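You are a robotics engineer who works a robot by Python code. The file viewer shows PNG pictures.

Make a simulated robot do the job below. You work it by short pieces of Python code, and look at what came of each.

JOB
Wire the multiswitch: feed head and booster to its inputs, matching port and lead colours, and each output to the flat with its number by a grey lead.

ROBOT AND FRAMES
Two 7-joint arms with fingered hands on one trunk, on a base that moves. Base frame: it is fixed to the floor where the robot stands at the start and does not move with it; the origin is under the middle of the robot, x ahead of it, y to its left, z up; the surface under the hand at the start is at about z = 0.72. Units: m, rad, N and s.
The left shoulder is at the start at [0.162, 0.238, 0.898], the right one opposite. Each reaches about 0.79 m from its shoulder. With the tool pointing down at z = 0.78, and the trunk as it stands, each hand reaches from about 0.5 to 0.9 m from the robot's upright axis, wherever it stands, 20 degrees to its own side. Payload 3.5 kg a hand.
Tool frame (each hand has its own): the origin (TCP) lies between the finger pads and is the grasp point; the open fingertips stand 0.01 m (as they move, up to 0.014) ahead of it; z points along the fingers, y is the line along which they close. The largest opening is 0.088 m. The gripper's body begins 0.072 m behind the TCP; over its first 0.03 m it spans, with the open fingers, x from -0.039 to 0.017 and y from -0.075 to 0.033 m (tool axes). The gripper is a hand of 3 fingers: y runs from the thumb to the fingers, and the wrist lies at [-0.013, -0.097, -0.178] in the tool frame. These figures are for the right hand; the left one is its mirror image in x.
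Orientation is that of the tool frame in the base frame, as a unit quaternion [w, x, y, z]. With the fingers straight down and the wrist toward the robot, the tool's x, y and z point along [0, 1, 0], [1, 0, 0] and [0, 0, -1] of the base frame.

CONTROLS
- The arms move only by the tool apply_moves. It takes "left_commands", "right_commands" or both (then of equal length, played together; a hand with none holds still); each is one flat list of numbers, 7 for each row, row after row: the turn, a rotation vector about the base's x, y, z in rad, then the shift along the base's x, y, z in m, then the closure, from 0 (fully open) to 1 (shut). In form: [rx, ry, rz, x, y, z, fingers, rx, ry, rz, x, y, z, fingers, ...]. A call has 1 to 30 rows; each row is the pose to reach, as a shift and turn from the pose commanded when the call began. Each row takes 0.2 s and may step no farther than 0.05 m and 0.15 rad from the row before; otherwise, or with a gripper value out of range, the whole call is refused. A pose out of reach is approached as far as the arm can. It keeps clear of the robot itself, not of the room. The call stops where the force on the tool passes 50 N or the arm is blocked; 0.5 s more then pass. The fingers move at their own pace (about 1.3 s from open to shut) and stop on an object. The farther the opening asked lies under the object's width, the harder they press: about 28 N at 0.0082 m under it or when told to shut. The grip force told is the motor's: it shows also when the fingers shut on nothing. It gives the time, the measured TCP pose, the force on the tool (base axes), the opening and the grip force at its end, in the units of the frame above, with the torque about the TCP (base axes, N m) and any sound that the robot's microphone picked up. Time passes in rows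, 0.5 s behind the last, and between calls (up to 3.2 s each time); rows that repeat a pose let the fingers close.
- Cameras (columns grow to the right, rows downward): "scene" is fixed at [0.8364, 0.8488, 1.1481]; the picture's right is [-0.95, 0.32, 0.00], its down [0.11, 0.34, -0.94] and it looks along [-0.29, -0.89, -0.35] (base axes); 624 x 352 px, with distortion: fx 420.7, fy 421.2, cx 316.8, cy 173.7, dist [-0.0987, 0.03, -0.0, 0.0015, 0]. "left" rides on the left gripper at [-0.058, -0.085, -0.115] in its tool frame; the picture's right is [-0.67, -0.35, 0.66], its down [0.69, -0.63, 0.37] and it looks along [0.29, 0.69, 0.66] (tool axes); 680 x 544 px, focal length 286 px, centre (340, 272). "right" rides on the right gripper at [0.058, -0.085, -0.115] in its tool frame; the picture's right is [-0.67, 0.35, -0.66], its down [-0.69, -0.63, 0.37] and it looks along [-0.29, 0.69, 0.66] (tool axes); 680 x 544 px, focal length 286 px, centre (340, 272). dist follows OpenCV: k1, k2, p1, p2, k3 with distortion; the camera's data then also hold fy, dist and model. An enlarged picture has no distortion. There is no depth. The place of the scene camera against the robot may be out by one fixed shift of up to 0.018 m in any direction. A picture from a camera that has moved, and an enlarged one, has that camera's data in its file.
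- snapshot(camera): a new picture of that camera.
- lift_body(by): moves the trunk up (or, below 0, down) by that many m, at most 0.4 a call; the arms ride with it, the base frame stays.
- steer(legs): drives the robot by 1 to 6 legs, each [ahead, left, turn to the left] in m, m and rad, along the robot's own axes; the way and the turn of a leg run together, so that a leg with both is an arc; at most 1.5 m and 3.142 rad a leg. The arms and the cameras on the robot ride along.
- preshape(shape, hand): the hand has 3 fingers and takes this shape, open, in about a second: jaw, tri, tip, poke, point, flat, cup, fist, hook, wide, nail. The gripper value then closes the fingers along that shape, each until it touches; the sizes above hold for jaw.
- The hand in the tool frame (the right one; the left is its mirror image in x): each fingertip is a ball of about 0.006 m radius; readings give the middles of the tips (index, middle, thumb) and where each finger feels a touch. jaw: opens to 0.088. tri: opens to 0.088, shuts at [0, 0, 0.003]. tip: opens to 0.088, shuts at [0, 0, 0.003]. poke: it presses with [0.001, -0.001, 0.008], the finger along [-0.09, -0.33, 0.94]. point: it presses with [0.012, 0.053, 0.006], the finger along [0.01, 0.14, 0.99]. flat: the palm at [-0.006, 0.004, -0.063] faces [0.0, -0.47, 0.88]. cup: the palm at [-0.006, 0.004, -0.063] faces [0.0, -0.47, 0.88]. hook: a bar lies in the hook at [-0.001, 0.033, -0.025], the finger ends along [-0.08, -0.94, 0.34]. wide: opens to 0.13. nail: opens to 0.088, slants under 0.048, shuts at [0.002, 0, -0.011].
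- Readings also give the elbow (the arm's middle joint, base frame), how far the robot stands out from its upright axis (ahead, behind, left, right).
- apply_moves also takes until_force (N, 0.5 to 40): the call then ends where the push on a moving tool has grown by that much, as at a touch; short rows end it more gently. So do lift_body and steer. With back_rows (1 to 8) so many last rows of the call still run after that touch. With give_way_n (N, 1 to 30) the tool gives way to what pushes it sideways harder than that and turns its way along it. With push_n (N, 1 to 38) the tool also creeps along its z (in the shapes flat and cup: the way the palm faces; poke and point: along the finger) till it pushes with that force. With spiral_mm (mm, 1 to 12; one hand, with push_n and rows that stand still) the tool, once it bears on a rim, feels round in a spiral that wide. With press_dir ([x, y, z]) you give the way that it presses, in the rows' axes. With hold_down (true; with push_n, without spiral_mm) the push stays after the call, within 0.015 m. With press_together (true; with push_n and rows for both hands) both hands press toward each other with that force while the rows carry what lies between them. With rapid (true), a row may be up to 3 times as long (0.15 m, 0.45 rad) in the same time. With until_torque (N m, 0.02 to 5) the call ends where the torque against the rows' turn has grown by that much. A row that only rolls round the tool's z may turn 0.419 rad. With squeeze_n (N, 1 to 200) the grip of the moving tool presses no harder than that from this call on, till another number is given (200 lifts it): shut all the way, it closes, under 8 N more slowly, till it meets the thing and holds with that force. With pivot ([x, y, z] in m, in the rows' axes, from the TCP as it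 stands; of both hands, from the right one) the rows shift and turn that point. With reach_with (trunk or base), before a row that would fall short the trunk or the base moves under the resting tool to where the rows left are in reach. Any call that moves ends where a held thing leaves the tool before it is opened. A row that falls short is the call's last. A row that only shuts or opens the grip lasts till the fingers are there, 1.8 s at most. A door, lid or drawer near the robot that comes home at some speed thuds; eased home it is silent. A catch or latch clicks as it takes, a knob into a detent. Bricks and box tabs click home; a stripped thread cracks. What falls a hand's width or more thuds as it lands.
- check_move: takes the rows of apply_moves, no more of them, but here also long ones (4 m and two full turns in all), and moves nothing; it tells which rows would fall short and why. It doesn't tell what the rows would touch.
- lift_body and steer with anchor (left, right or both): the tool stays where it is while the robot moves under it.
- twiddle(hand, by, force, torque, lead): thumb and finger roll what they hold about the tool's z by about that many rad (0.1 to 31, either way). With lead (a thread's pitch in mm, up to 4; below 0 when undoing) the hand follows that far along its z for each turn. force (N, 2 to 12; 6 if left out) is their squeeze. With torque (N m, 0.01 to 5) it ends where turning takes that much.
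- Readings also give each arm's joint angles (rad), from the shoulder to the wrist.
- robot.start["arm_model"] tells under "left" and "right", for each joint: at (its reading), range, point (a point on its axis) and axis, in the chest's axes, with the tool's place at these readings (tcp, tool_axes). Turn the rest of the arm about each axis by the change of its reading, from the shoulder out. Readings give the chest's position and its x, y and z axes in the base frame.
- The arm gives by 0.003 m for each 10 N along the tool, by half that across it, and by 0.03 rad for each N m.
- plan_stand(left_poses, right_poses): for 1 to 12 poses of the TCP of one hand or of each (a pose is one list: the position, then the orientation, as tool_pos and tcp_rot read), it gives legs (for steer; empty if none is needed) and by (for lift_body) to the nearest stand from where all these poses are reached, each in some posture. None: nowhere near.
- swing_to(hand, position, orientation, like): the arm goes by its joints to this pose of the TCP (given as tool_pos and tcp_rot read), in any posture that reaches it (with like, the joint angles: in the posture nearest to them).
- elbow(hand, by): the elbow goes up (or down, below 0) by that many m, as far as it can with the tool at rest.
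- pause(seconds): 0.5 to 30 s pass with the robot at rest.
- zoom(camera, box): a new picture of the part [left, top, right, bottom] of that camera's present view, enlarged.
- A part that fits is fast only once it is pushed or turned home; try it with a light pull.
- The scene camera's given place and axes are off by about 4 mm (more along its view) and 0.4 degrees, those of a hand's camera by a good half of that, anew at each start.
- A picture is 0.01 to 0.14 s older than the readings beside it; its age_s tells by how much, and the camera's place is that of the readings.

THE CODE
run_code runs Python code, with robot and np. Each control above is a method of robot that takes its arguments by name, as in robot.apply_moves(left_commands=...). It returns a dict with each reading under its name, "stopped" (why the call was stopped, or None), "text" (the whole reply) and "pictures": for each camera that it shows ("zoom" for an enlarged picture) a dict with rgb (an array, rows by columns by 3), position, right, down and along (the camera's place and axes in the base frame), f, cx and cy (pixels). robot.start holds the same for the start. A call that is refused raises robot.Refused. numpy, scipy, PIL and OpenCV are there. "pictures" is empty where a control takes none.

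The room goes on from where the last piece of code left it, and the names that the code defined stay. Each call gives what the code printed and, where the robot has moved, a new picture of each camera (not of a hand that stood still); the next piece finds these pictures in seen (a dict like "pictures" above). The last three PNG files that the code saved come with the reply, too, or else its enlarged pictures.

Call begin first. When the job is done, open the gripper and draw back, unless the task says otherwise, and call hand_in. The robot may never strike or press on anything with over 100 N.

Request:
begin()

```text
The code runs in /workdir/runs/start0.
clock: 0.0
left_tool_pos: [0.4442, 0.3214, 1.0508]
left_tcp_rot: [0.001, 0.707, 0.707, -0.001]
left_wrist_force: [-0.4, -0.2, 0.4]
left_wrist_torque: [0.0, -0.03, -0.02]
left_gripper_width: 0.0879
left_finger_force: 0.1
left_shape: jaw
left_fingertips: [[-0.0046, 0.048, 0.0018], [0.0092, 0.0498, 0.0025], [-0.0005, -0.0501, 0.0013]]
left_joint angles: [0.878, 2.059, 0.572, 1.89, 2.71, -2.157, 1.473]
left_elbow: [0.196, 0.4976, 1.0455]
right_tool_pos: [0.456, -0.0952, 1.0683]
right_tcp_rot: [0.0, 0.707, 0.707, -0.001]
right_wrist_force: [-0.7, 0.7, -0.4]
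right_wrist_torque: [0.03, 0.01, -0.01]
right_gripper_width: 0.0873
right_finger_force: 0.0
right_shape: jaw
right_fingertips: [[0.0044, 0.0489, 0.0027], [-0.0087, 0.0502, 0.0026], [-0.0003, -0.0497, 0.0012]]
right_joint angles: [2.971, 1.196, -1.421, 1.894, 2.653, -2.155, 2.084]
right_elbow: [0.3132, -0.3754, 1.1479]
trunk travel left (down, up): [-0.025, 0.43]
robot x, y, heading: [-0.0002, -0.0021, -0.001]
stands out: [0.521, 0.249, 0.572, 0.435]
chest position: [0.1135, 0.0012, 0.9155]
chest axes: [[0.8843, -0.0004, -0.4669], [0.0, 1.0, -0.0008], [0.4669, 0.0007, 0.8843]]
at 0 s; pictures: scene, right, left
```

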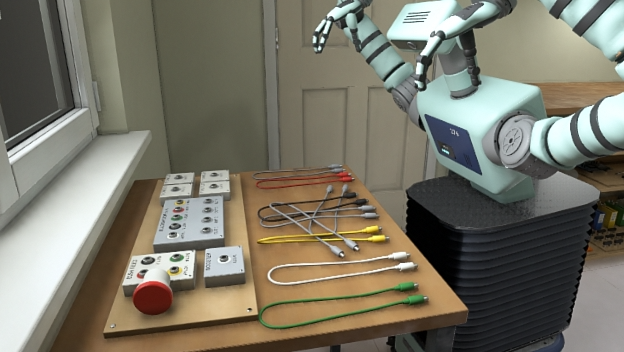

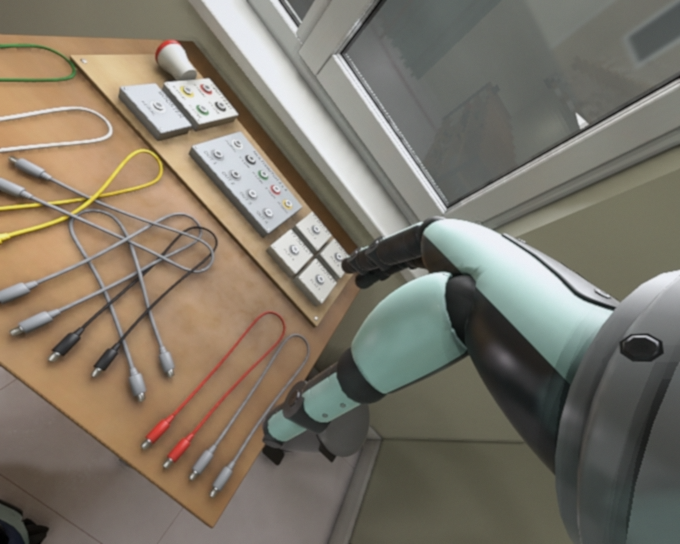

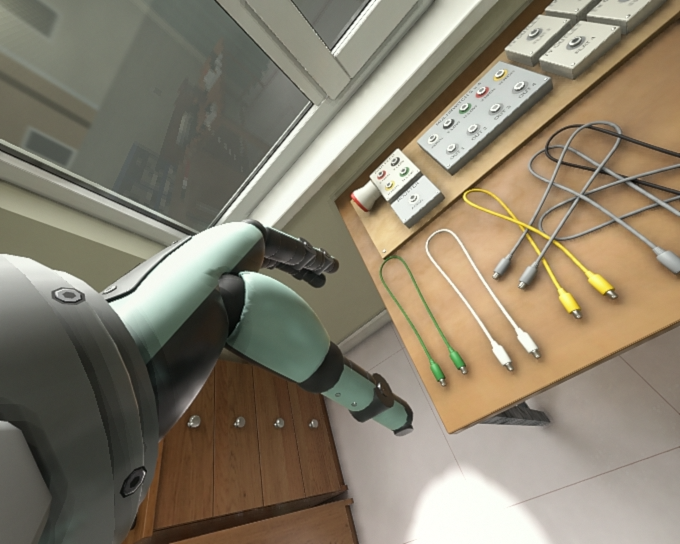

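```python
import json
print(robot.start.keys())
print(json.dumps(robot.start['arm_model']))
for k,v in robot.start['pictures'].items():
    print(k,{a:(b if a!='rgb' else b.shape) for a,b in v.items()})
from PIL import Image
r=robot.zoom(camera='scene',box=[100,160,270,330])
Image.fromarray(r['pictures']['zoom']['rgb']).save('a.png')
print({a:(b if a!='rgb' else b.shape) for a,b in r['pictures']['zoom'].items()})
r=robot.zoom(camera='scene',box=[240,150,450,340])
Image.fromarray(r['pictures']['zoom']['rgb']).save('b.png')
r=robot.zoom(camera='right',box=[110,30,370,330])
Image.fromarray(r['pictures']['zoom']['rgb']).save('c.png')
```

```text
dict_keys(['stopped', 'text', 'clock', 'left_tool_pos', 'left_tcp_rot', 'left_wrist_force', 'left_wrist_torque', 'left_gripper_width', 'left_finger_force', 'left_shape', 'left_fingertips', 'left_joint angles', 'left_elbow', 'right_tool_pos', 'right_tcp_rot', 'right_wrist_force', 'right_wrist_torque', 'right_gripper_width', 'right_finger_force', 'right_shape', 'right_fingertips', 'right_joint angles', 'right_elbow', 'trunk travel left (down, up)', 'robot x, y, heading', 'stands out', 'chest position', 'chest axes', 'pictures', 'arm_model'])
{"left": {"at": [0.8779, 2.06019, 0.57194, 1.89019, 2.71032, -2.15653, 1.47341], "range": [[-1.15192, 2.96706], [-0.40143, 2.56563], [-2.56563, 2.56563], [0.03491, 2.51327], [-2.86234, 2.86234], [-2.86234, 2.86234], [-3.00197, 3.00197]], "point": [[0.0355, 0.1723, -0.0001], [0.0507, 0.2376, 0.0068], [0.0375, 0.3191, 0.0434], [0.01, 0.498, 0.1552], [0.0221, 0.4595, 0.2422], [0.054, 0.3325, 0.3859], [0.1039, 0.3326, 0.3627]], "axis": [[0.0017, -0.9551, -0.2962], [0.6355, -0.2277, 0.7378], [0.147, -0.9024, -0.4051], [0.9813, 0.1845, -0.0547], [-0.164, 0.6531, -0.7393], [-0.8175, -0.0843, -0.5697], [-0.9063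, -0.0007, 0.4227]], "slides": [false, false, false, false, false, false, false], "tcp": [0.223, 0.32, 0.2744], "tool_axes": [[-0.0005, 1.0, 0.0005], [0.883, 0.0002, 0.4694], [0.4694, 0.0007, -0.883]]}, "right": {"at": [2.97125, 1.19573, -1.42122, 1.89455, 2.65255, -2.15478, 2.08445], "range": [[-1.15192, 2.96706], [-0.40143, 2.56563], [-2.56563, 2.56563], [0.03491, 2.51327], [-2.86234, 2.86234], [-2.86234, 2.86234], [-3.00197, 3.00197]], "point": [[0.0356, -0.1737, -0.0004], [0.0388, -0.2295, 0.0374], [0.0481, -0.2804, 0.1114], [0.0691, -0.3756, 0.3005], [0.0671, -0.2958, 0.3536], [0.0573, -0.1093, 0.4078], [0.1072, -0.1093, 0.3846]], "axis": [[-0.001, -0.9555, 0.2948], [0.9863, -0.0496, -0.1575], [0.1025, -0.5643, 0.8192], [-0.9946, -0.0738, 0.0736], [-0.0505, 0.9591, 0.2786], [0.7721, 0.4249, 0.4726], [0.9064, 0.0003, -0.4225]], "slides": [false, false, false, false, false, false, false], "tcp": [0.2264, -0.0966, 0.2963], "tool_axes": [[0.0002, 1.0, 0.001], [0.8829, -0.0006, 0.4696], [0.4696, 0.0008, -0.8829]]}}
scene {'position': array([0.8364, 0.8488, 1.1481]), 'right': array([-0.9491,  0.3151,  0.    ]), 'down': array([ 0.1117,  0.3365, -0.935 ]), 'along': array([-0.2946, -0.8874, -0.3546]), 'f': 420.7, 'cx': 316.8, 'cy': 173.7, 'fy': 421.2, 'dist': array([-0.0987,  0.03  , -0.    ,  0.0015,  0.    ]), 'model': 'radial', 'age_s': 0.018, 'rgb': (352, 624, 3)}
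right {'position': array([ 0.372 , -0.0357,  1.1826]), 'right': array([ 0.3501, -0.669 ,  0.6557]), 'down': array([-0.6306, -0.6859, -0.3632]), 'along': array([ 0.6928, -0.2863, -0.662 ]), 'f': 286.3, 'cx': 340.0, 'cy': 272.0, 'age_s': 0.04, 'rgb': (544, 680, 3)}
left {'position': array([0.3583, 0.2643, 1.1651]), 'right': array([-0.35  , -0.67  , -0.6547]), 'down': array([-0.6292,  0.6859, -0.3655]), 'along': array([ 0.694 ,  0.2839, -0.6617]), 'f': 286.3, 'cx': 340.0, 'cy': 272.0, 'age_s': 0.036, 'rgb': (544, 680, 3)}
{'position': array([0.8364, 0.8488, 1.1481]), 'right': array([-0.9491,  0.3151,  0.    ]), 'down': array([ 0.1117,  0.3365, -0.935 ]), 'along': array([-0.2946, -0.8874, -0.3546]), 'f': 834.7, 'cx': 582.4, 'cy': 27.8, 'age_s': 0.018, 'rgb': (350, 624, 3)}
at 0 s; pictures: a.png, b.png, c.png
```

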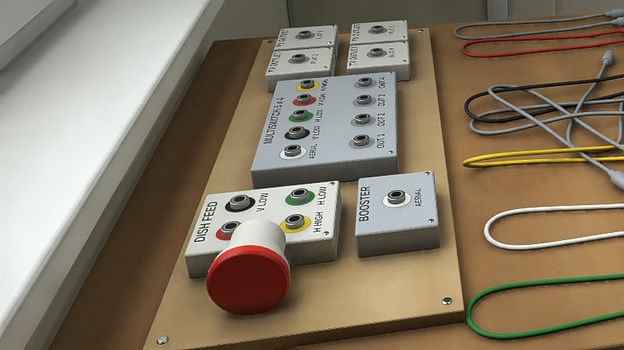

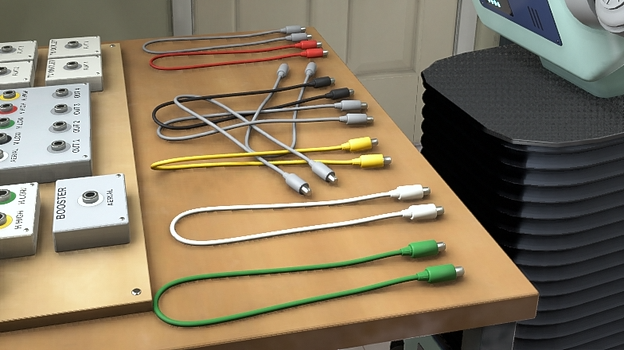

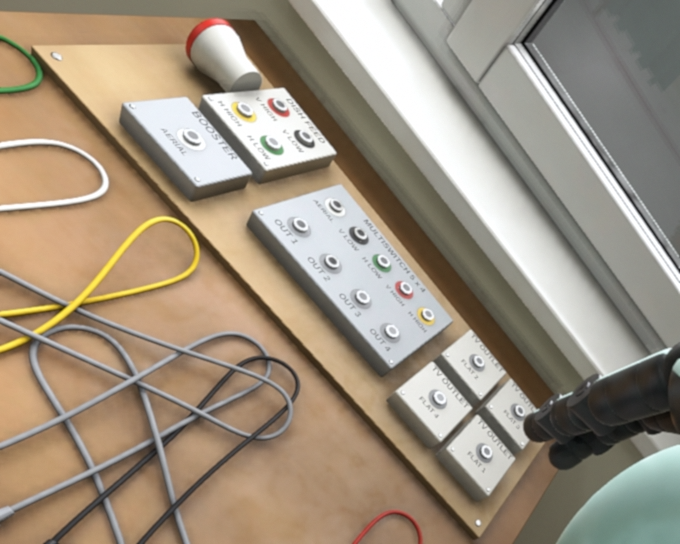

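```python
import cv2, time
from scipy.spatial.transform import Rotation as Rot
from PIL import Image, ImageDraw
np.set_printoptions(precision=4,suppress=True,linewidth=160)
def proj(c,P):
    P=np.asarray(P,float); d=P-c['position']
    z=d@c['along']; x=d@c['right']/z; y=d@c['down']/z
    if 'dist' in c:
        k1,k2,p1,p2,k3=c['dist']; r2=x*x+y*y; s=1+k1*r2+k2*r2*r2+k3*r2**3
        x,y=x*s+2*p1*x*y+p2*(r2+2*x*x), y*s+p1*(r2+2*y*y)+2*p2*x*y
    return np.stack([c['f']*x+c['cx'],c.get('fy',c['f'])*y+c['cy']],-1)
def ray(c,uv):
    x=(uv[0]-c['cx'])/c['f']; y=(uv[1]-c['cy'])/c.get('fy',c['f'])
    if 'dist' in c:
        x,y=cv2.undistortPoints(np.array([[[x,y]]],float),np.eye(3),c['dist'])[0,0]
    d=c['along']+x*c['right']+y*c['down']; return d/np.linalg.norm(d)
def onz(c,uv,z):
    d=ray(c,uv); return c['position']+d*(z-c['position'][2])/d[2]
def tri(obs):
    A=np.zeros((3,3)); b=np.zeros(3)
    for c,uv in obs:
        d=ray(c,uv); M=np.eye(3)-np.outer(d,d); A+=M; b+=M@c['position']
    P=np.linalg.solve(A,b)
    res=[np.linalg.norm(np.cross(P-c['position'],ray(c,uv))) for c,uv in obs]
    return P,np.array(res)
def save(im,name): Image.fromarray(im).save(name)
def zoom(cam,box):
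    return robot.zoom(camera=cam,box=[float(b) for b in box])['pictures']['zoom']
def snap(cam):
    return robot.snapshot(camera=cam)['pictures'][cam]
def ortho(cams,z,xr,yr,res=0.001,grid=0.05):
    # top view: image up = +x, image left = +y
    xs=np.arange(xr[1],xr[0],-res); ys=np.arange(yr[1],yr[0],-res)
    X,Y=np.meshgrid(xs,ys,indexing='ij'); P=np.stack([X,Y,np.full_like(X,z)],-1)
    out=np.zeros(X.shape+(3,),np.uint8); best=np.zeros(X.shape)
    if isinstance(cams,dict): cams=[cams]
    for c in cams:
        uv=proj(c,P).astype(np.float32); h,w=c['rgb'].shape[:2]
        dep=(P-c['position'])@c['along']
        ok=(uv[...,0]>=0)&(uv[...,0]<w-1)&(uv[...,1]>=0)&(uv[...,1]<h-1)&(dep>0)&(c['f']>best)
        im=cv2.remap(c['rgb'],uv[...,0]-0.5,uv[...,1]-0.5,cv2.INTER_LINEAR,borderMode=cv2.BORDER_REPLICATE)
        out[ok]=im[ok]; best[ok]=c['f']
    if grid:
        for x in np.arange(np.ceil(xr[0]/grid)*grid,xr[1],grid):
            r=int(round((xr[1]-x)/res)); cv2.line(out,(0,r),(8,r),(0,255,255),1); cv2.putText(out,'%.2f'%x,(10,r+4),0,0.38,(0,255,255),1)
            for y in np.arange(np.ceil(yr[0]/grid)*grid,yr[1],grid):
                q=int(round((yr[1]-y)/res)); cv2.drawMarker(out,(q,r),(0,255,255),cv2.MARKER_CROSS,5,1)
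        for y in np.arange(np.ceil(yr[0]/grid)*grid,yr[1],grid):
            q=int(round((yr[1]-y)/res)); cv2.putText(out,'%.2f'%y,(q-14,12),0,0.38,(0,255,255),1)
    return out
def tiles(cam,box,nx,ny):
    out=[]
    w=(box[2]-box[0])/nx; h=(box[3]-box[1])/ny
    for i in range(nx):
        for j in range(ny):
            out.append(zoom(cam,[box[0]+i*w,box[1]+j*h,box[0]+(i+1)*w,box[1]+(j+1)*h]))
    return out
t=time.time()
TR=tiles('right',[0,20,380,540],2,3)
TL=tiles('left',[320,0,680,440],2,3)
TS=tiles('scene',[90,150,480,352],3,3)
print(time.time()-t)
for n,T in (('a',TR),('b',TL),('c',TS)):
    save(ortho(T,0.72,(0.28,0.9),(-0.5,0.5),0.0008),n+'.png')
```

```text
11.07712721824646
at 0 s; pictures: a.png, b.png, c.png
```

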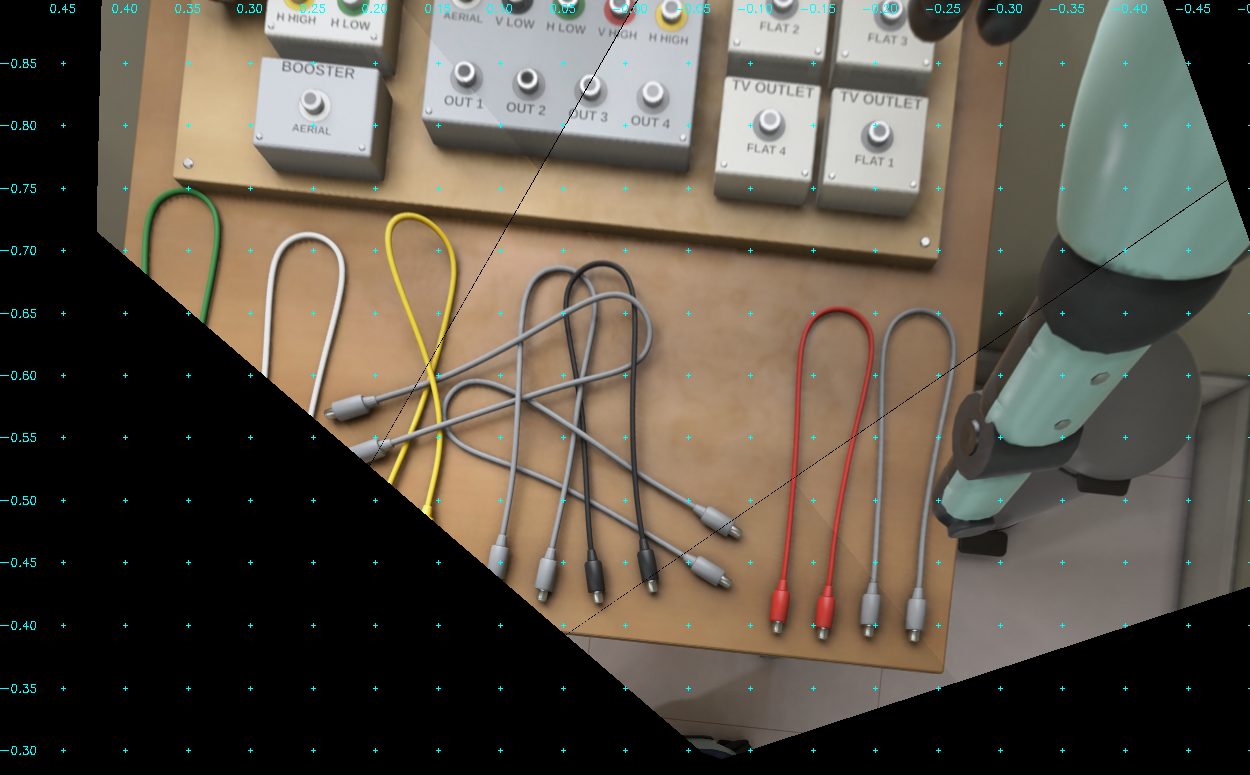

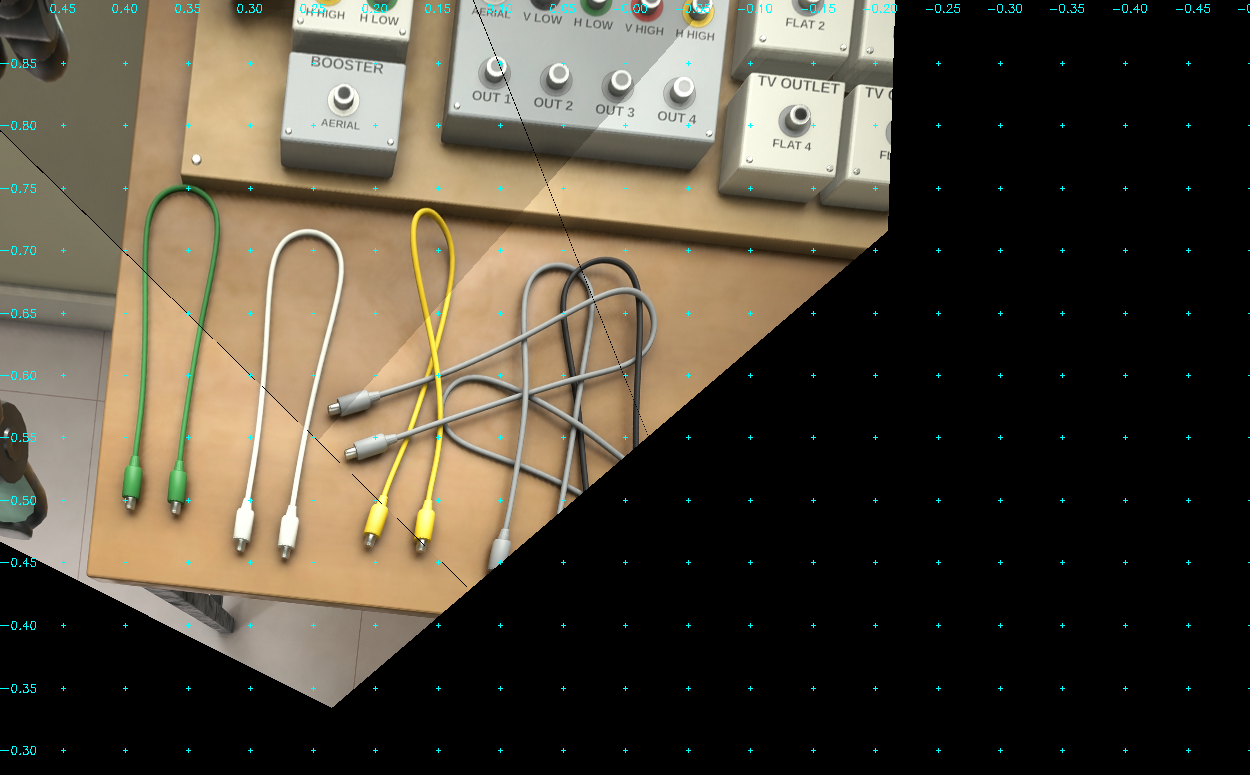

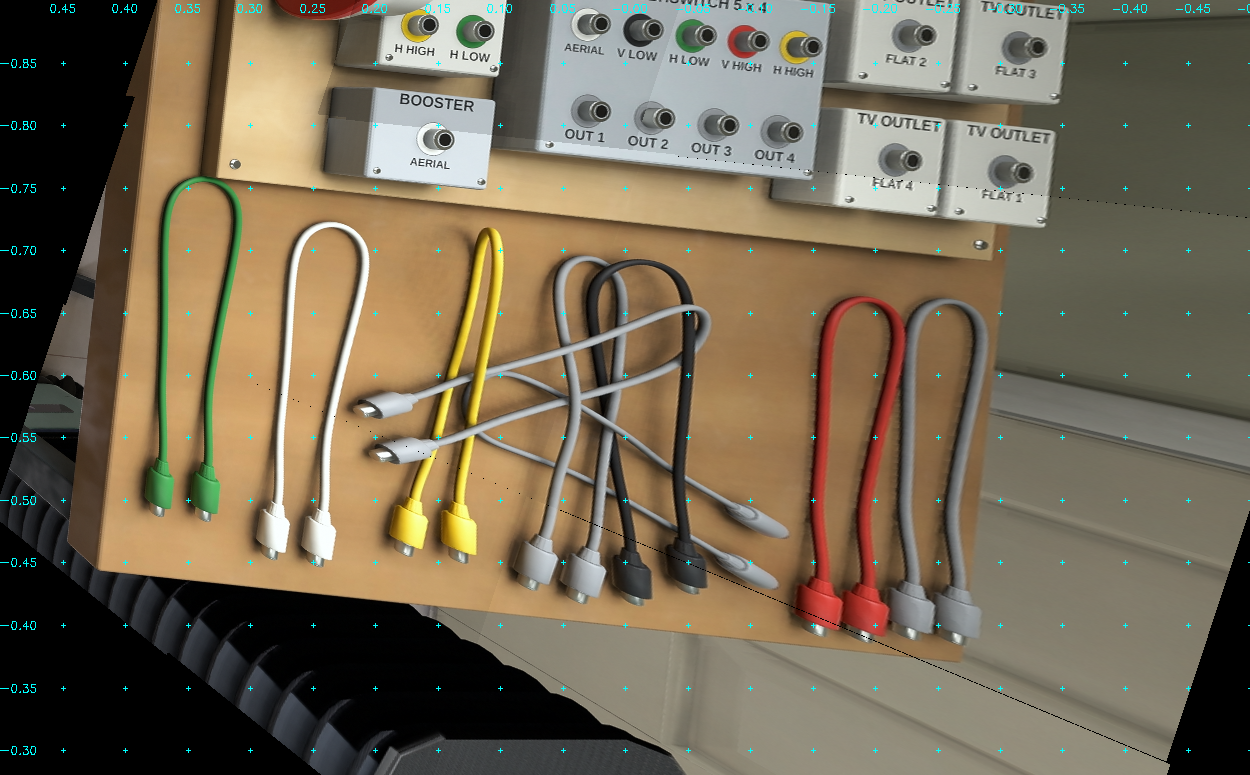

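```python
TB_R=tiles('right',[110,30,370,330],3,3)
TB_L=tiles('left',[340,0,680,240],3,3)
A=ortho(TB_R,0.765,(0.70,0.98),(-0.28,0.36),0.0005,0.02)
B=ortho(TB_L,0.765,(0.70,0.98),(-0.28,0.36),0.0005,0.02)
save(A,'a.png'); save(B,'b.png')
TT=tiles('right',[0,140,230,410],3,3)
save(ortho(TT,0.725,(0.40,0.75),(-0.11,0.26),0.00035,None),'c.png')
```

```text
at 0 s; pictures: a.png, b.png, c.png
```

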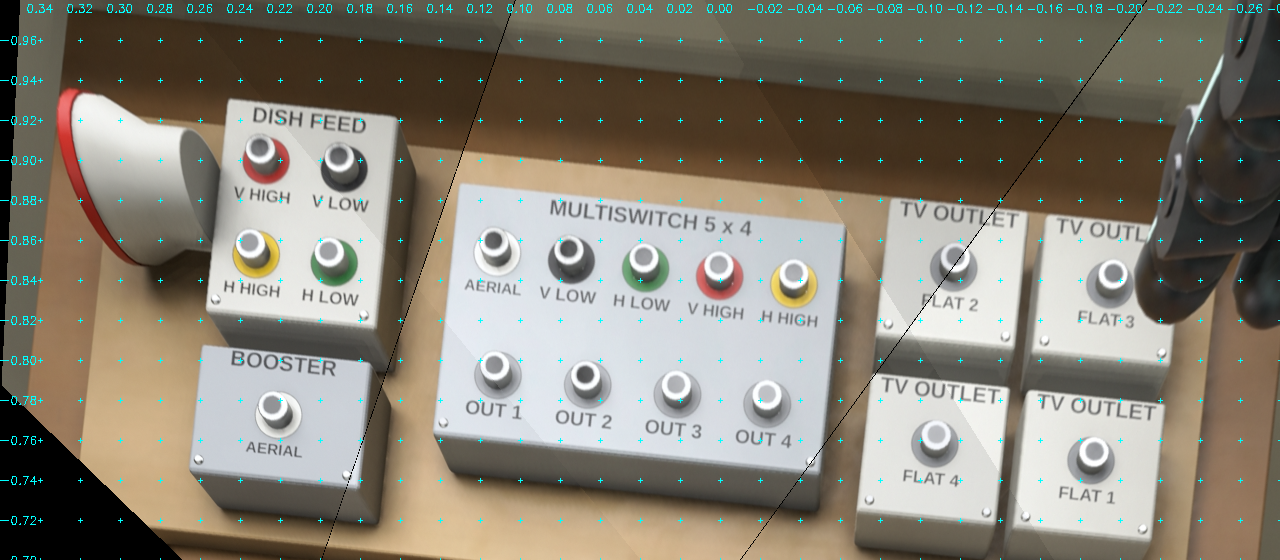

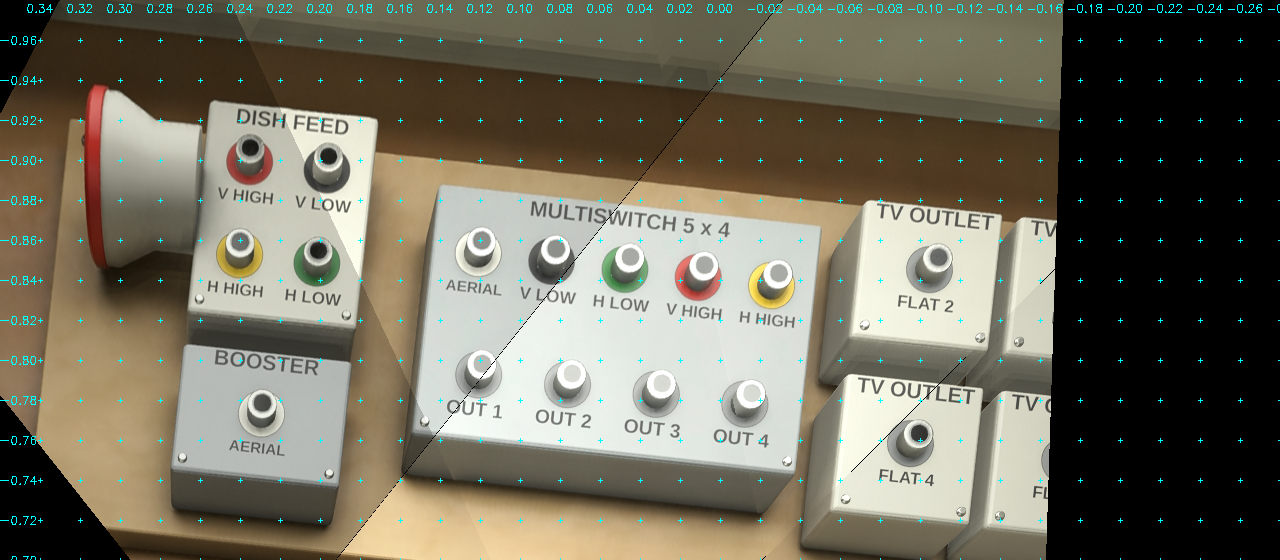

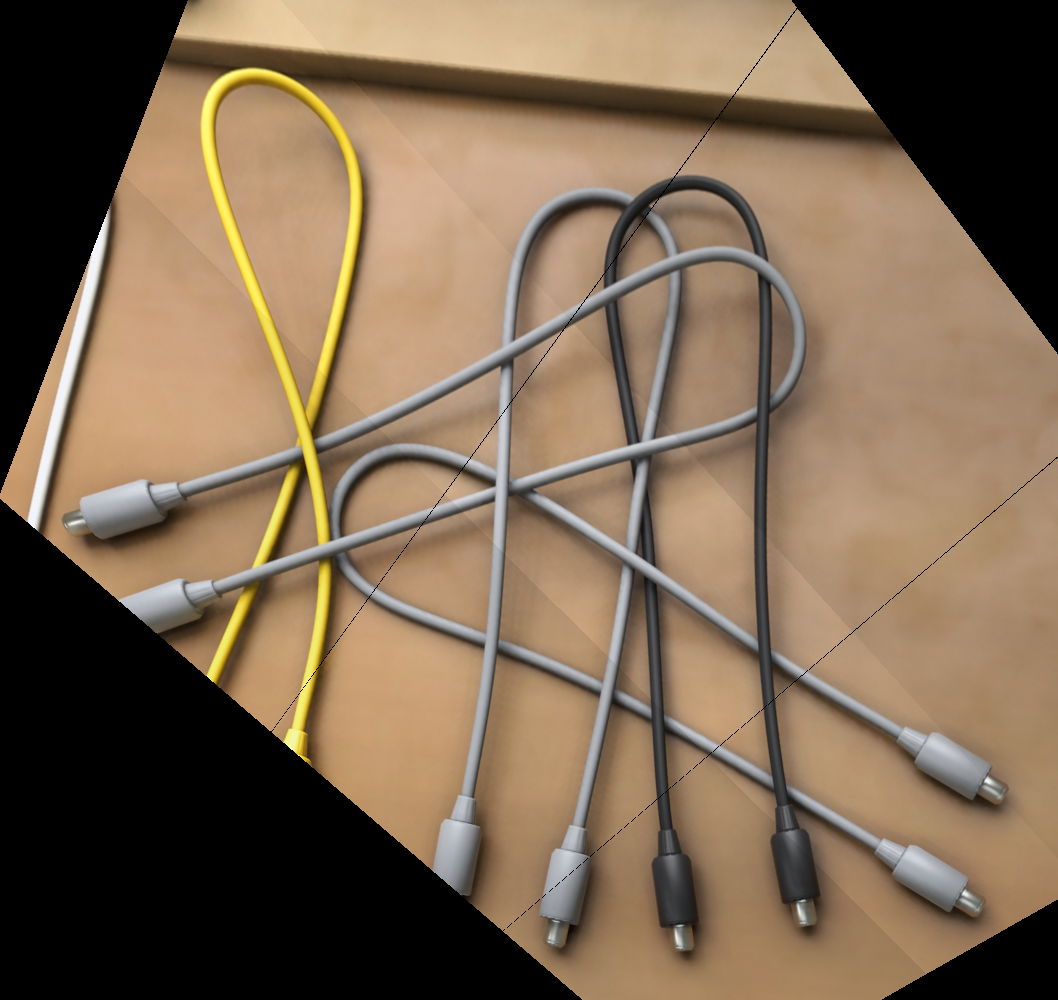

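```python
S=dict(robot.start)
def upd(r):
    for k,v in r.items():
        if k not in('pictures',): S[k]=v
    return r
def q2R(q): return Rot.from_quat([q[1],q[2],q[3],q[0]]).as_matrix()
def R2q(R):
    q=Rot.from_matrix(R).as_quat(); return [float(q[3]),float(q[0]),float(q[1]),float(q[2])]
def pose(h): return np.array(S[h+'_tool_pos'],float),q2R(S[h+'_tcp_rot'])
G={'left':0.0,'right':0.0}
def grip(h,g,n=2,**kw):
    G[h]=g
    return upd(robot.apply_moves(**{h+'_commands':[0,0,0,0,0,0,g]*n},**kw))
r=upd(robot.preshape(shape='tip',hand='right'))
print(r['text'])
for g in (0.5,0.7,0.83,1.0):
    r=grip('right',g); print(g,S['right_gripper_width'],S['right_fingertips'],S['right_finger_force'])
    if g==0.83:
        c1=r['pictures']['right']; 
        p,R=pose('right'); 
        sc=robot.start['pictures']['scene']; uv=proj(sc,p+[0,0,0.06]); print(uv)
        z1=zoom('scene',[uv[0]-90,max(0,uv[1]-50),uv[0]+90,max(0,uv[1]-50)+100])
print(r['text'])
save(c1['rgb'],'a.png'); save(z1['rgb'],'b.png')
for sh in ('tri','jaw','nail'):
    grip('right',0)
    r=upd(robot.preshape(shape=sh,hand='right'))
    for g in (0.5,0.7,0.83):
        r=grip('right',g); print(sh,g,S['right_gripper_width'],S['right_fingertips'],S['right_finger_force'])
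```

```text
clock: 0.9
left_tool_pos: [0.444, 0.3216, 1.0507]
left_tcp_rot: [0.001, 0.707, 0.707, -0.001]
left_wrist_force: [-0.1, -0.5, -0.1]
left_wrist_torque: [0.01, 0.01, 0.0]
left_gripper_width: 0.0879
left_finger_force: 0.1
left_shape: jaw
left_fingertips: [[-0.0046, 0.048, 0.0018], [0.0092, 0.0498, 0.0025], [-0.0005, -0.0501, 0.0013]]
left_joint angles: [0.88, 2.059, 0.571, 1.89, 2.712, -2.159, 1.475]
left_elbow: [0.1935, 0.5, 1.0476]
right_tool_pos: [0.4559, -0.095, 1.0679]
right_tcp_rot: [0.0, 0.707, 0.707, -0.001]
right_wrist_force: [0.2, 0.2, 0.5]
right_wrist_torque: [0.03, 0.0, 0.01]
right_gripper_width: 0.088
right_finger_force: 0.0
right_shape: tip
right_fingertips: [[0.0012, 0.0495, 0.002], [-0.0076, -0.0025, -0.0351], [-0.0003, -0.0497, 0.0012]]
right_joint angles: [2.971, 1.196, -1.422, 1.895, 2.653, -2.154, 2.086]
right_elbow: [0.3141, -0.376, 1.1498]
trunk travel left (down, up): [-0.025, 0.43]
robot x, y, heading: [-0.0002, -0.0021, -0.001]
stands out: [0.514, 0.249, 0.572, 0.435]
chest position: [0.1135, 0.0012, 0.9155]
chest axes: [[0.8843, -0.0004, -0.4669], [0.0, 1.0, -0.0008], [0.4669, 0.0007, 0.8843]]
0.5 0.0422 [[0.0004, 0.0268, 0.0043], [-0.0074, -0.0026, -0.039], [-0.0001, -0.0288, 0.0028]] 0.0
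0.7 0.0271 [[-0.0002, 0.0192, 0.0033], [-0.0074, -0.0026, -0.039], [-0.001, -0.0211, 0.0019]] 0.1
0.83 0.0141 [[-0.0002, 0.0128, 0.004], [-0.0066, -0.0029, -0.0396], [-0.0003, -0.0138, 0.0031]] 0.1
Traceback (most recent call last):
  File "code4", line 20, in <module>
    c1=r['pictures']['right'];
       ~~~~~~~~~~~~~^^^^^^^^^
KeyError: 'right'
at 6 s; pictures: scene, right
```

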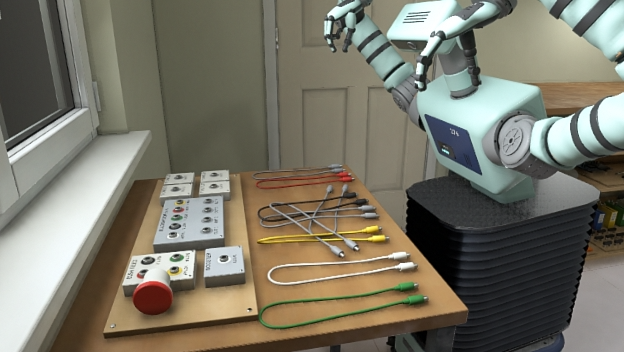

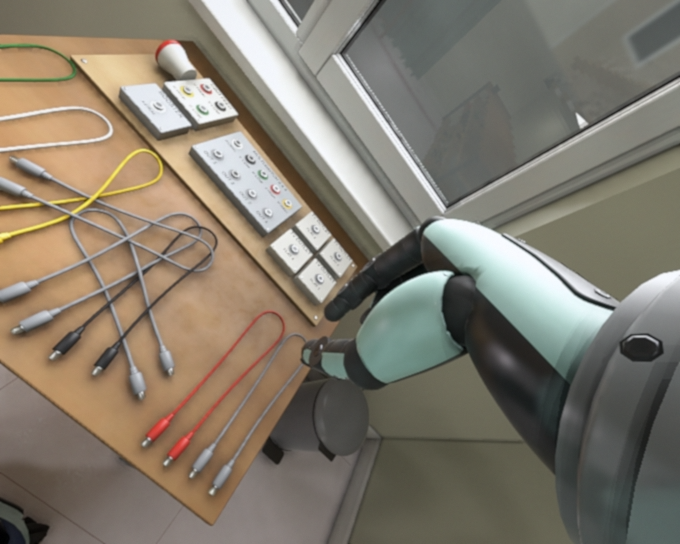

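```python
sc=robot.start['pictures']['scene']
def zoomat(cam,P,half,c=None):
    if c is None: c=sc if cam=='scene' else snap(cam)
    uv=proj(c,P); h,w=c['rgb'].shape[:2]; hy=half*h/w
    x0=np.clip(uv[0]-half,0,w-2*half); y0=np.clip(uv[1]-hy,0,h-2*hy)
    return zoom(cam,[x0,y0,x0+2*half,y0+2*hy])
p,R=pose('right')
ims=[zoomat('scene',p+[0,0,0.06],55)['rgb']]
imr=[zoomat('right',p,70)['rgb']]
for sh in ('tri','jaw','nail'):
    grip('right',0)
    r=upd(robot.preshape(shape=sh,hand='right'))
    for g in (0.5,0.7,0.83):
        r=grip('right',g); print(sh,g,S['right_gripper_width'],S['right_fingertips'],S['right_finger_force'])
    ims.append(zoomat('scene',p+[0,0,0.06],55)['rgb']); imr.append(zoomat('right',p,70)['rgb'])
def grid(ims,n=2):
    h=max(i.shape[0] for i in ims); w=max(i.shape[1] for i in ims)
    rows=(len(ims)+n-1)//n; out=np.zeros((rows*h,n*w,3),np.uint8)
    for k,i in enumerate(ims): out[k//n*h:k//n*h+i.shape[0],k%n*w:k%n*w+i.shape[1]]=i
    return out
save(grid(ims),'a.png'); save(grid(imr),'b.png')
print(r['text'])
```

```text
tri 0.5 0.043 [[0.0071, 0.0279, 0.0027], [-0.007, 0.0287, 0.004], [0.0005, -0.0282, 0.0018]] 0.0
tri 0.7 0.0251 [[0.0068, 0.0174, 0.0022], [-0.0068, 0.0176, 0.0033], [0.0002, -0.018, 0.0018]] 0.1
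tri 0.83 0.0169 [[0.0072, 0.0131, 0.0026], [-0.0067, 0.0126, 0.0032], [0.0001, -0.0129, 0.0024]] 0.2
jaw 0.5 0.0391 [[0.0053, 0.0252, 0.003], [-0.0088, 0.0265, 0.0028], [0.0002, -0.0238, 0.0014]] 0.0
jaw 0.7 0.0244 [[0.0052, 0.0176, 0.0036], [-0.0082, 0.0188, 0.0043], [-0.0004, -0.0179, 0.0026]] 0.1
jaw 0.83 0.0145 [[0.0048, 0.0112, 0.0015], [-0.0088, 0.011, 0.0024], [-0.0003, -0.0096, 0.0019]] 0.0
nail 0.5 0.0435 [[0.0003, 0.0274, -0.011], [-0.0085, -0.0032, -0.0391], [0.0011, -0.0278, -0.0123]] 0.2
nail 0.7 0.0259 [[0.001, 0.0193, -0.0099], [-0.0077, -0.0027, -0.04], [0.0003, -0.0187, -0.0125]] 0.1
nail 0.83 0.0151 [[0.0034, 0.0133, -0.0108], [-0.007, -0.0034, -0.0402], [0.0024, -0.0148, -0.0119]] 0.0
clock: 29.7
left_tool_pos: [0.444, 0.3216, 1.0507]
left_tcp_rot: [0.001, 0.707, 0.707, -0.001]
left_wrist_force: [0.6, 0.4, 1.0]
left_mean force: [0.06, 0.04, -0.08]
left_wrist_torque: [0.02, -0.02, -0.01]
left_gripper_width: 0.0879
left_finger_force: 0.1
left_shape: jaw
left_fingertips: [[-0.0046, 0.048, 0.0018], [0.0092, 0.0498, 0.0025], [-0.0005, -0.0501, 0.0013]]
left_joint angles: [0.88, 2.059, 0.571, 1.89, 2.712, -2.159, 1.475]
left_elbow: [0.1935, 0.5, 1.0476]
right_tool_pos: [0.456, -0.0962, 1.0709]
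right_tcp_rot: [0.0, 0.707, 0.707, -0.001]
right_wrist_force: [0.6, 0.6, -0.6]
right_mean force: [0.16, 0.04, -0.21]
right_wrist_torque: [0.0, 0.0, -0.03]
right_gripper_width: 0.0151
right_finger_force: 0.0
right_shape: nail
right_fingertips: [[0.0034, 0.0133, -0.0108], [-0.007, -0.0034, -0.0402], [0.0024, -0.0148, -0.0119]]
right_joint angles: [2.978, 1.196, -1.424, 1.89, 2.66, -2.161, 2.084]
right_elbow: [0.3164, -0.3746, 1.1496]
right joints allow a turn about the tool's z of: [0.349, -1.396]
trunk travel left (down, up): [-0.025, 0.43]
robot x, y, heading: [-0.0002, -0.0021, -0.001]
stands out: [0.508, 0.249, 0.572, 0.435]
chest position: [0.1135, 0.0012, 0.9155]
chest axes: [[0.8843, -0.0004, -0.4669], [0.0, 1.0, -0.0008], [0.4669, 0.0007, 0.8843]]
at 30 s; pictures: scene, a.png, b.png
```

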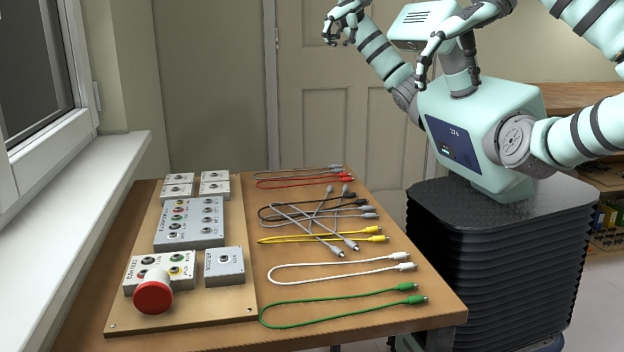

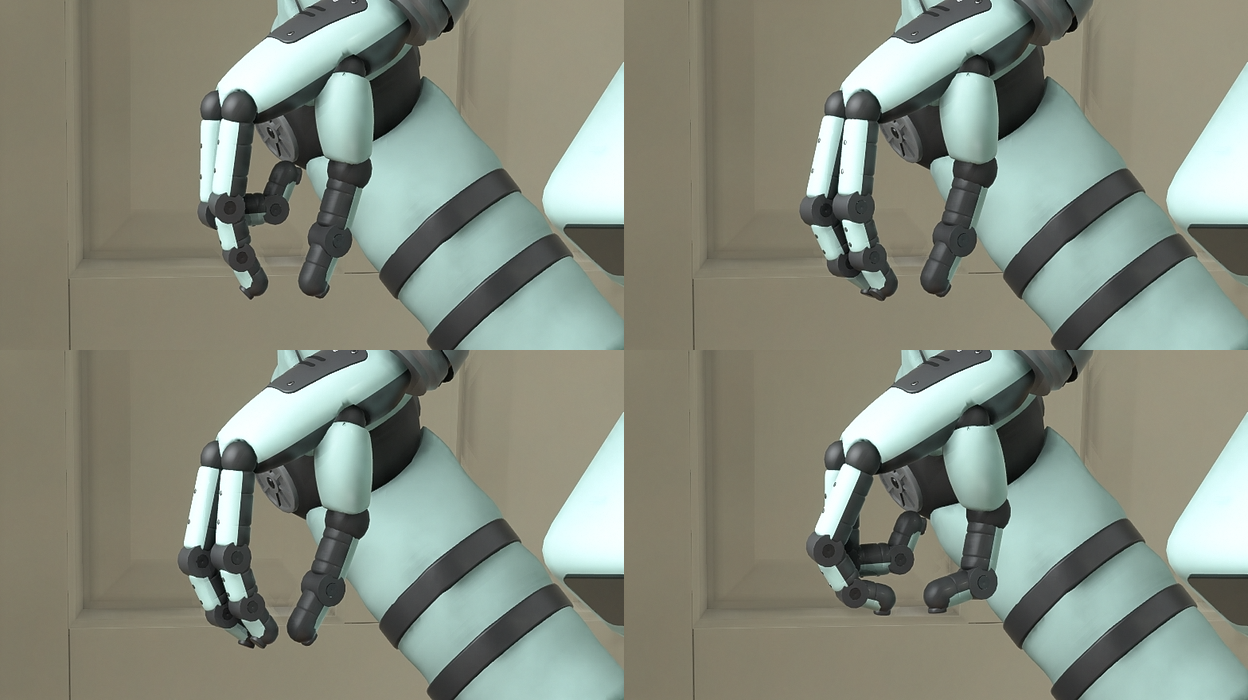

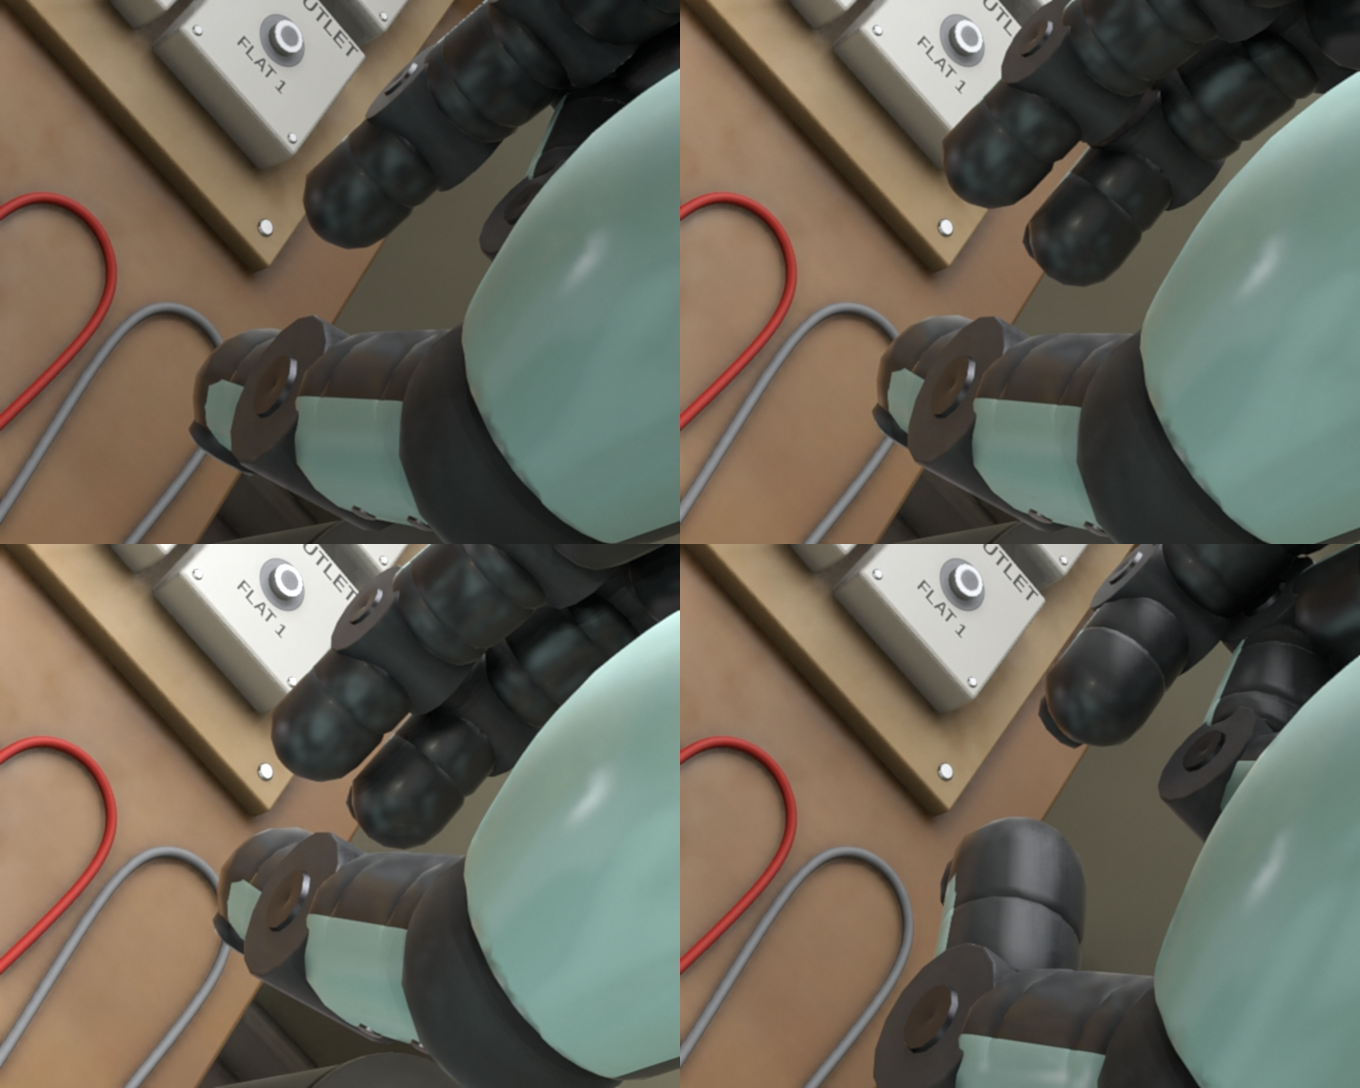

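```python
grip('right',0); upd(robot.preshape(shape='tip',hand='right')); upd(robot.preshape(shape='tip',hand='left'))
AM=robot.start['arm_model']
def chest():
    return np.array(S['chest position']),np.array(S['chest axes']).T
def fk(h,q,ch=None,full=False):
    m=AM[h]; R=np.eye(3); t=np.zeros(3); pts=[]; axs=[]
    for i in range(7):
        a=np.array(m['axis'][i]); a=a/np.linalg.norm(a); p=np.array(m['point'][i])
        pts.append(R@p+t); axs.append(R@a)
        Ri=Rot.from_rotvec(a*(q[i]-m['at'][i])*SG[h][i]).as_matrix()
        t=R@(p-Ri@p)+t; R=R@Ri
    cp,cR=chest() if ch is None else ch
    P=cp+cR@(R@np.array(m['tcp'])+t); Rt=cR@R@np.array(m['tool_axes']).T
    if full: return P,Rt,np.array(pts)@cR.T+cp,np.array(axs)@cR.T
    return P,Rt
SG={'left':[1]*7,'right':[1]*7}
for h in ('left','right'):
    print(fk(h,S[h+'_joint angles'],full=True)[:3],pose(h))
def ik(h,P,R,q0,ch=None,it=100,center=0.0):
    q=np.array(q0,float); lim=np.array(AM[h]['range'])
    for k in range(it):
        p,Rt,pts,axs=fk(h,q,ch,True)
        e=np.r_[P-p,0.3*Rot.from_matrix(R@Rt.T).as_rotvec()]
        if np.linalg.norm(e)<3e-4 and (center==0 or k>25): break
        J=np.vstack([np.cross(axs,p-pts).T,0.3*axs.T])
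        Jp=J.T@np.linalg.inv(J@J.T+1e-4*np.eye(6))
        dq=Jp@e
        if center and k<25:
            u=(q-lim.mean(1))/(lim[:,1]-lim[:,0])*2
            dq+=(np.eye(7)-Jp@J)@(-center*u**5)
        n=np.abs(dq).max()
        if n>0.3: dq*=0.3/n
        q=np.clip(q+dq,lim[:,0]+0.03,lim[:,1]-0.03)
    return q,np.linalg.norm(e)
def Rz(a): return Rot.from_euler('z',a,degrees=True).as_matrix()
def tiltR(h,yaw,tilt):
    # yaw 0: right hand y_tool=+Y, left hand y_tool=-Y ; tilt>0: fingers point forward (+X), tilt<0: toward robot
    t=np.radians(tilt); z=np.array([np.sin(t),0,-np.cos(t)]); y=np.array([0,1.,0])*(1 if h=='right' else -1)
    return Rz(yaw)@np.stack([np.cross(y,z),y,z],1)
rng=np.random.default_rng(0)
def iks(h,P,R,n=20,ch=None):
    lim=np.array(AM[h]['range']); out=[]
    for k in range(n):
        q0=S[h+'_joint angles'] if k==0 else rng.uniform(lim[:,0],lim[:,1])
        q,e=ik(h,np.array(P),R,q0,ch,center=0.5)
        if e<2e-3:
            mg=np.minimum(q-lim[:,0],lim[:,1]-q).min()
            if not any(np.abs(q-o[0]).max()<0.5 for o in out): out.append((q,mg,fk(h,q,ch,True)[2][3],k))
    return out
for nm,P,R in (('pick red',[0.42,-0.125,0.73],tiltR('right',-5,-50)),('ins',[0.9,0.23,0.79],tiltR('right',0,40)),('ins',[0.856,0.0,0.79],tiltR('right',0,40)),('ins',[0.76,-0.19,0.79],tiltR('right',0,40))):
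    print(nm,P)
    for o in iks('right',P,R): print('  ',o[0].round(2),round(o[1],2),o[2].round(2),o[3])
```

```text
(array([0.4386, 0.3215, 1.0538]), array([[-0.0003,  1.    ,  0.0024],
       [ 1.    ,  0.0003, -0.0009],
       [-0.0009,  0.0024, -1.    ]]), array([[0.1448, 0.1735, 0.8987],
       [0.1615, 0.2388, 0.8977],
       [0.167 , 0.3204, 0.936 ],
       [0.1949, 0.4995, 1.0474],
       [0.2461, 0.4611, 1.1188],
       [0.3412, 0.3343, 1.2314],
       [0.3745, 0.3343, 1.1875]])) (array([0.444 , 0.3216, 1.0507]), array([[ 0.    ,  1.    ,  0.    ],
       [ 1.    ,  0.    , -0.0028],
       [-0.0028,  0.    , -1.    ]]))
(array([ 0.4511, -0.0961,  1.0739]), array([[ 0.0013,  1.    ,  0.0031],
       [ 1.    , -0.0013, -0.0016],
       [-0.0016,  0.0031, -1.    ]]), array([[ 0.1448, -0.1725,  0.8987],
       [ 0.1652, -0.2283,  0.9307],
       [ 0.2076, -0.2791,  0.9921],
       [ 0.3137, -0.3742,  1.1501],
       [ 0.3367, -0.2946,  1.1983],
       [ 0.3536, -0.1083,  1.2514],
       [ 0.3869, -0.1084,  1.2076]])) (array([ 0.456 , -0.0962,  1.0709]), array([[-0.    ,  1.    , -0.0014],
       [ 1.    , -0.    , -0.0014],
       [-0.0014, -0.0014, -1.    ]]))
pick red [0.42, -0.125, 0.73]
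   [ 1.16  1.03 -0.6   1.87  2.79 -1.83  0.39] 0.07 [ 0.36 -0.44  0.79] 0
   [ 1.43  1.23 -1.02  1.89 -1.16  1.55  2.3 ] 0.63 [ 0.37 -0.45  0.86] 4
   [ 2.39  1.15 -2.32  1.88 -2.81 -1.24 -0.73] 0.06 [ 0.41 -0.39  1.02] 8
   [ 2.52 -0.21  2.54  1.87 -0.57 -2.8  -0.94] 0.03 [ 0.4  -0.04  0.98] 9
   [ 1.86  1.3  -1.59  1.89 -0.83  1.35  2.12] 0.62 [ 0.39 -0.44  0.94] 19
ins [0.9, 0.23, 0.79]
ins [0.856, 0.0, 0.79]
ins [0.76, -0.19, 0.79]
   [ 1.52  1.04 -0.63  1.39  1.89 -1.18 -0.95] 0.97 [ 0.41 -0.41  0.86] 0
   [ 1.38  0.53  0.13  1.38  1.54 -1.86 -0.86] 0.93 [ 0.43 -0.31  0.76] 3
   [ 2.28 -0.08  1.95  1.4   1.71  2.02 -0.16] 0.32 [ 0.44 -0.09  0.94] 4
   [ 1.67  1.16 -0.95  1.4  -1.63  0.97  1.59] 1.12 [ 0.41 -0.42  0.9 ] 6
   [ 1.97  1.24 -1.46  1.4  -1.21  0.71  1.53] 1.0 [ 0.4  -0.42  0.96] 12
   [ 2.56  1.04 -2.5   1.39 -2.65 -0.51 -2.25] 0.07 [ 0.41 -0.36  1.06] 18
at 33 s; pictures: scene, right
```

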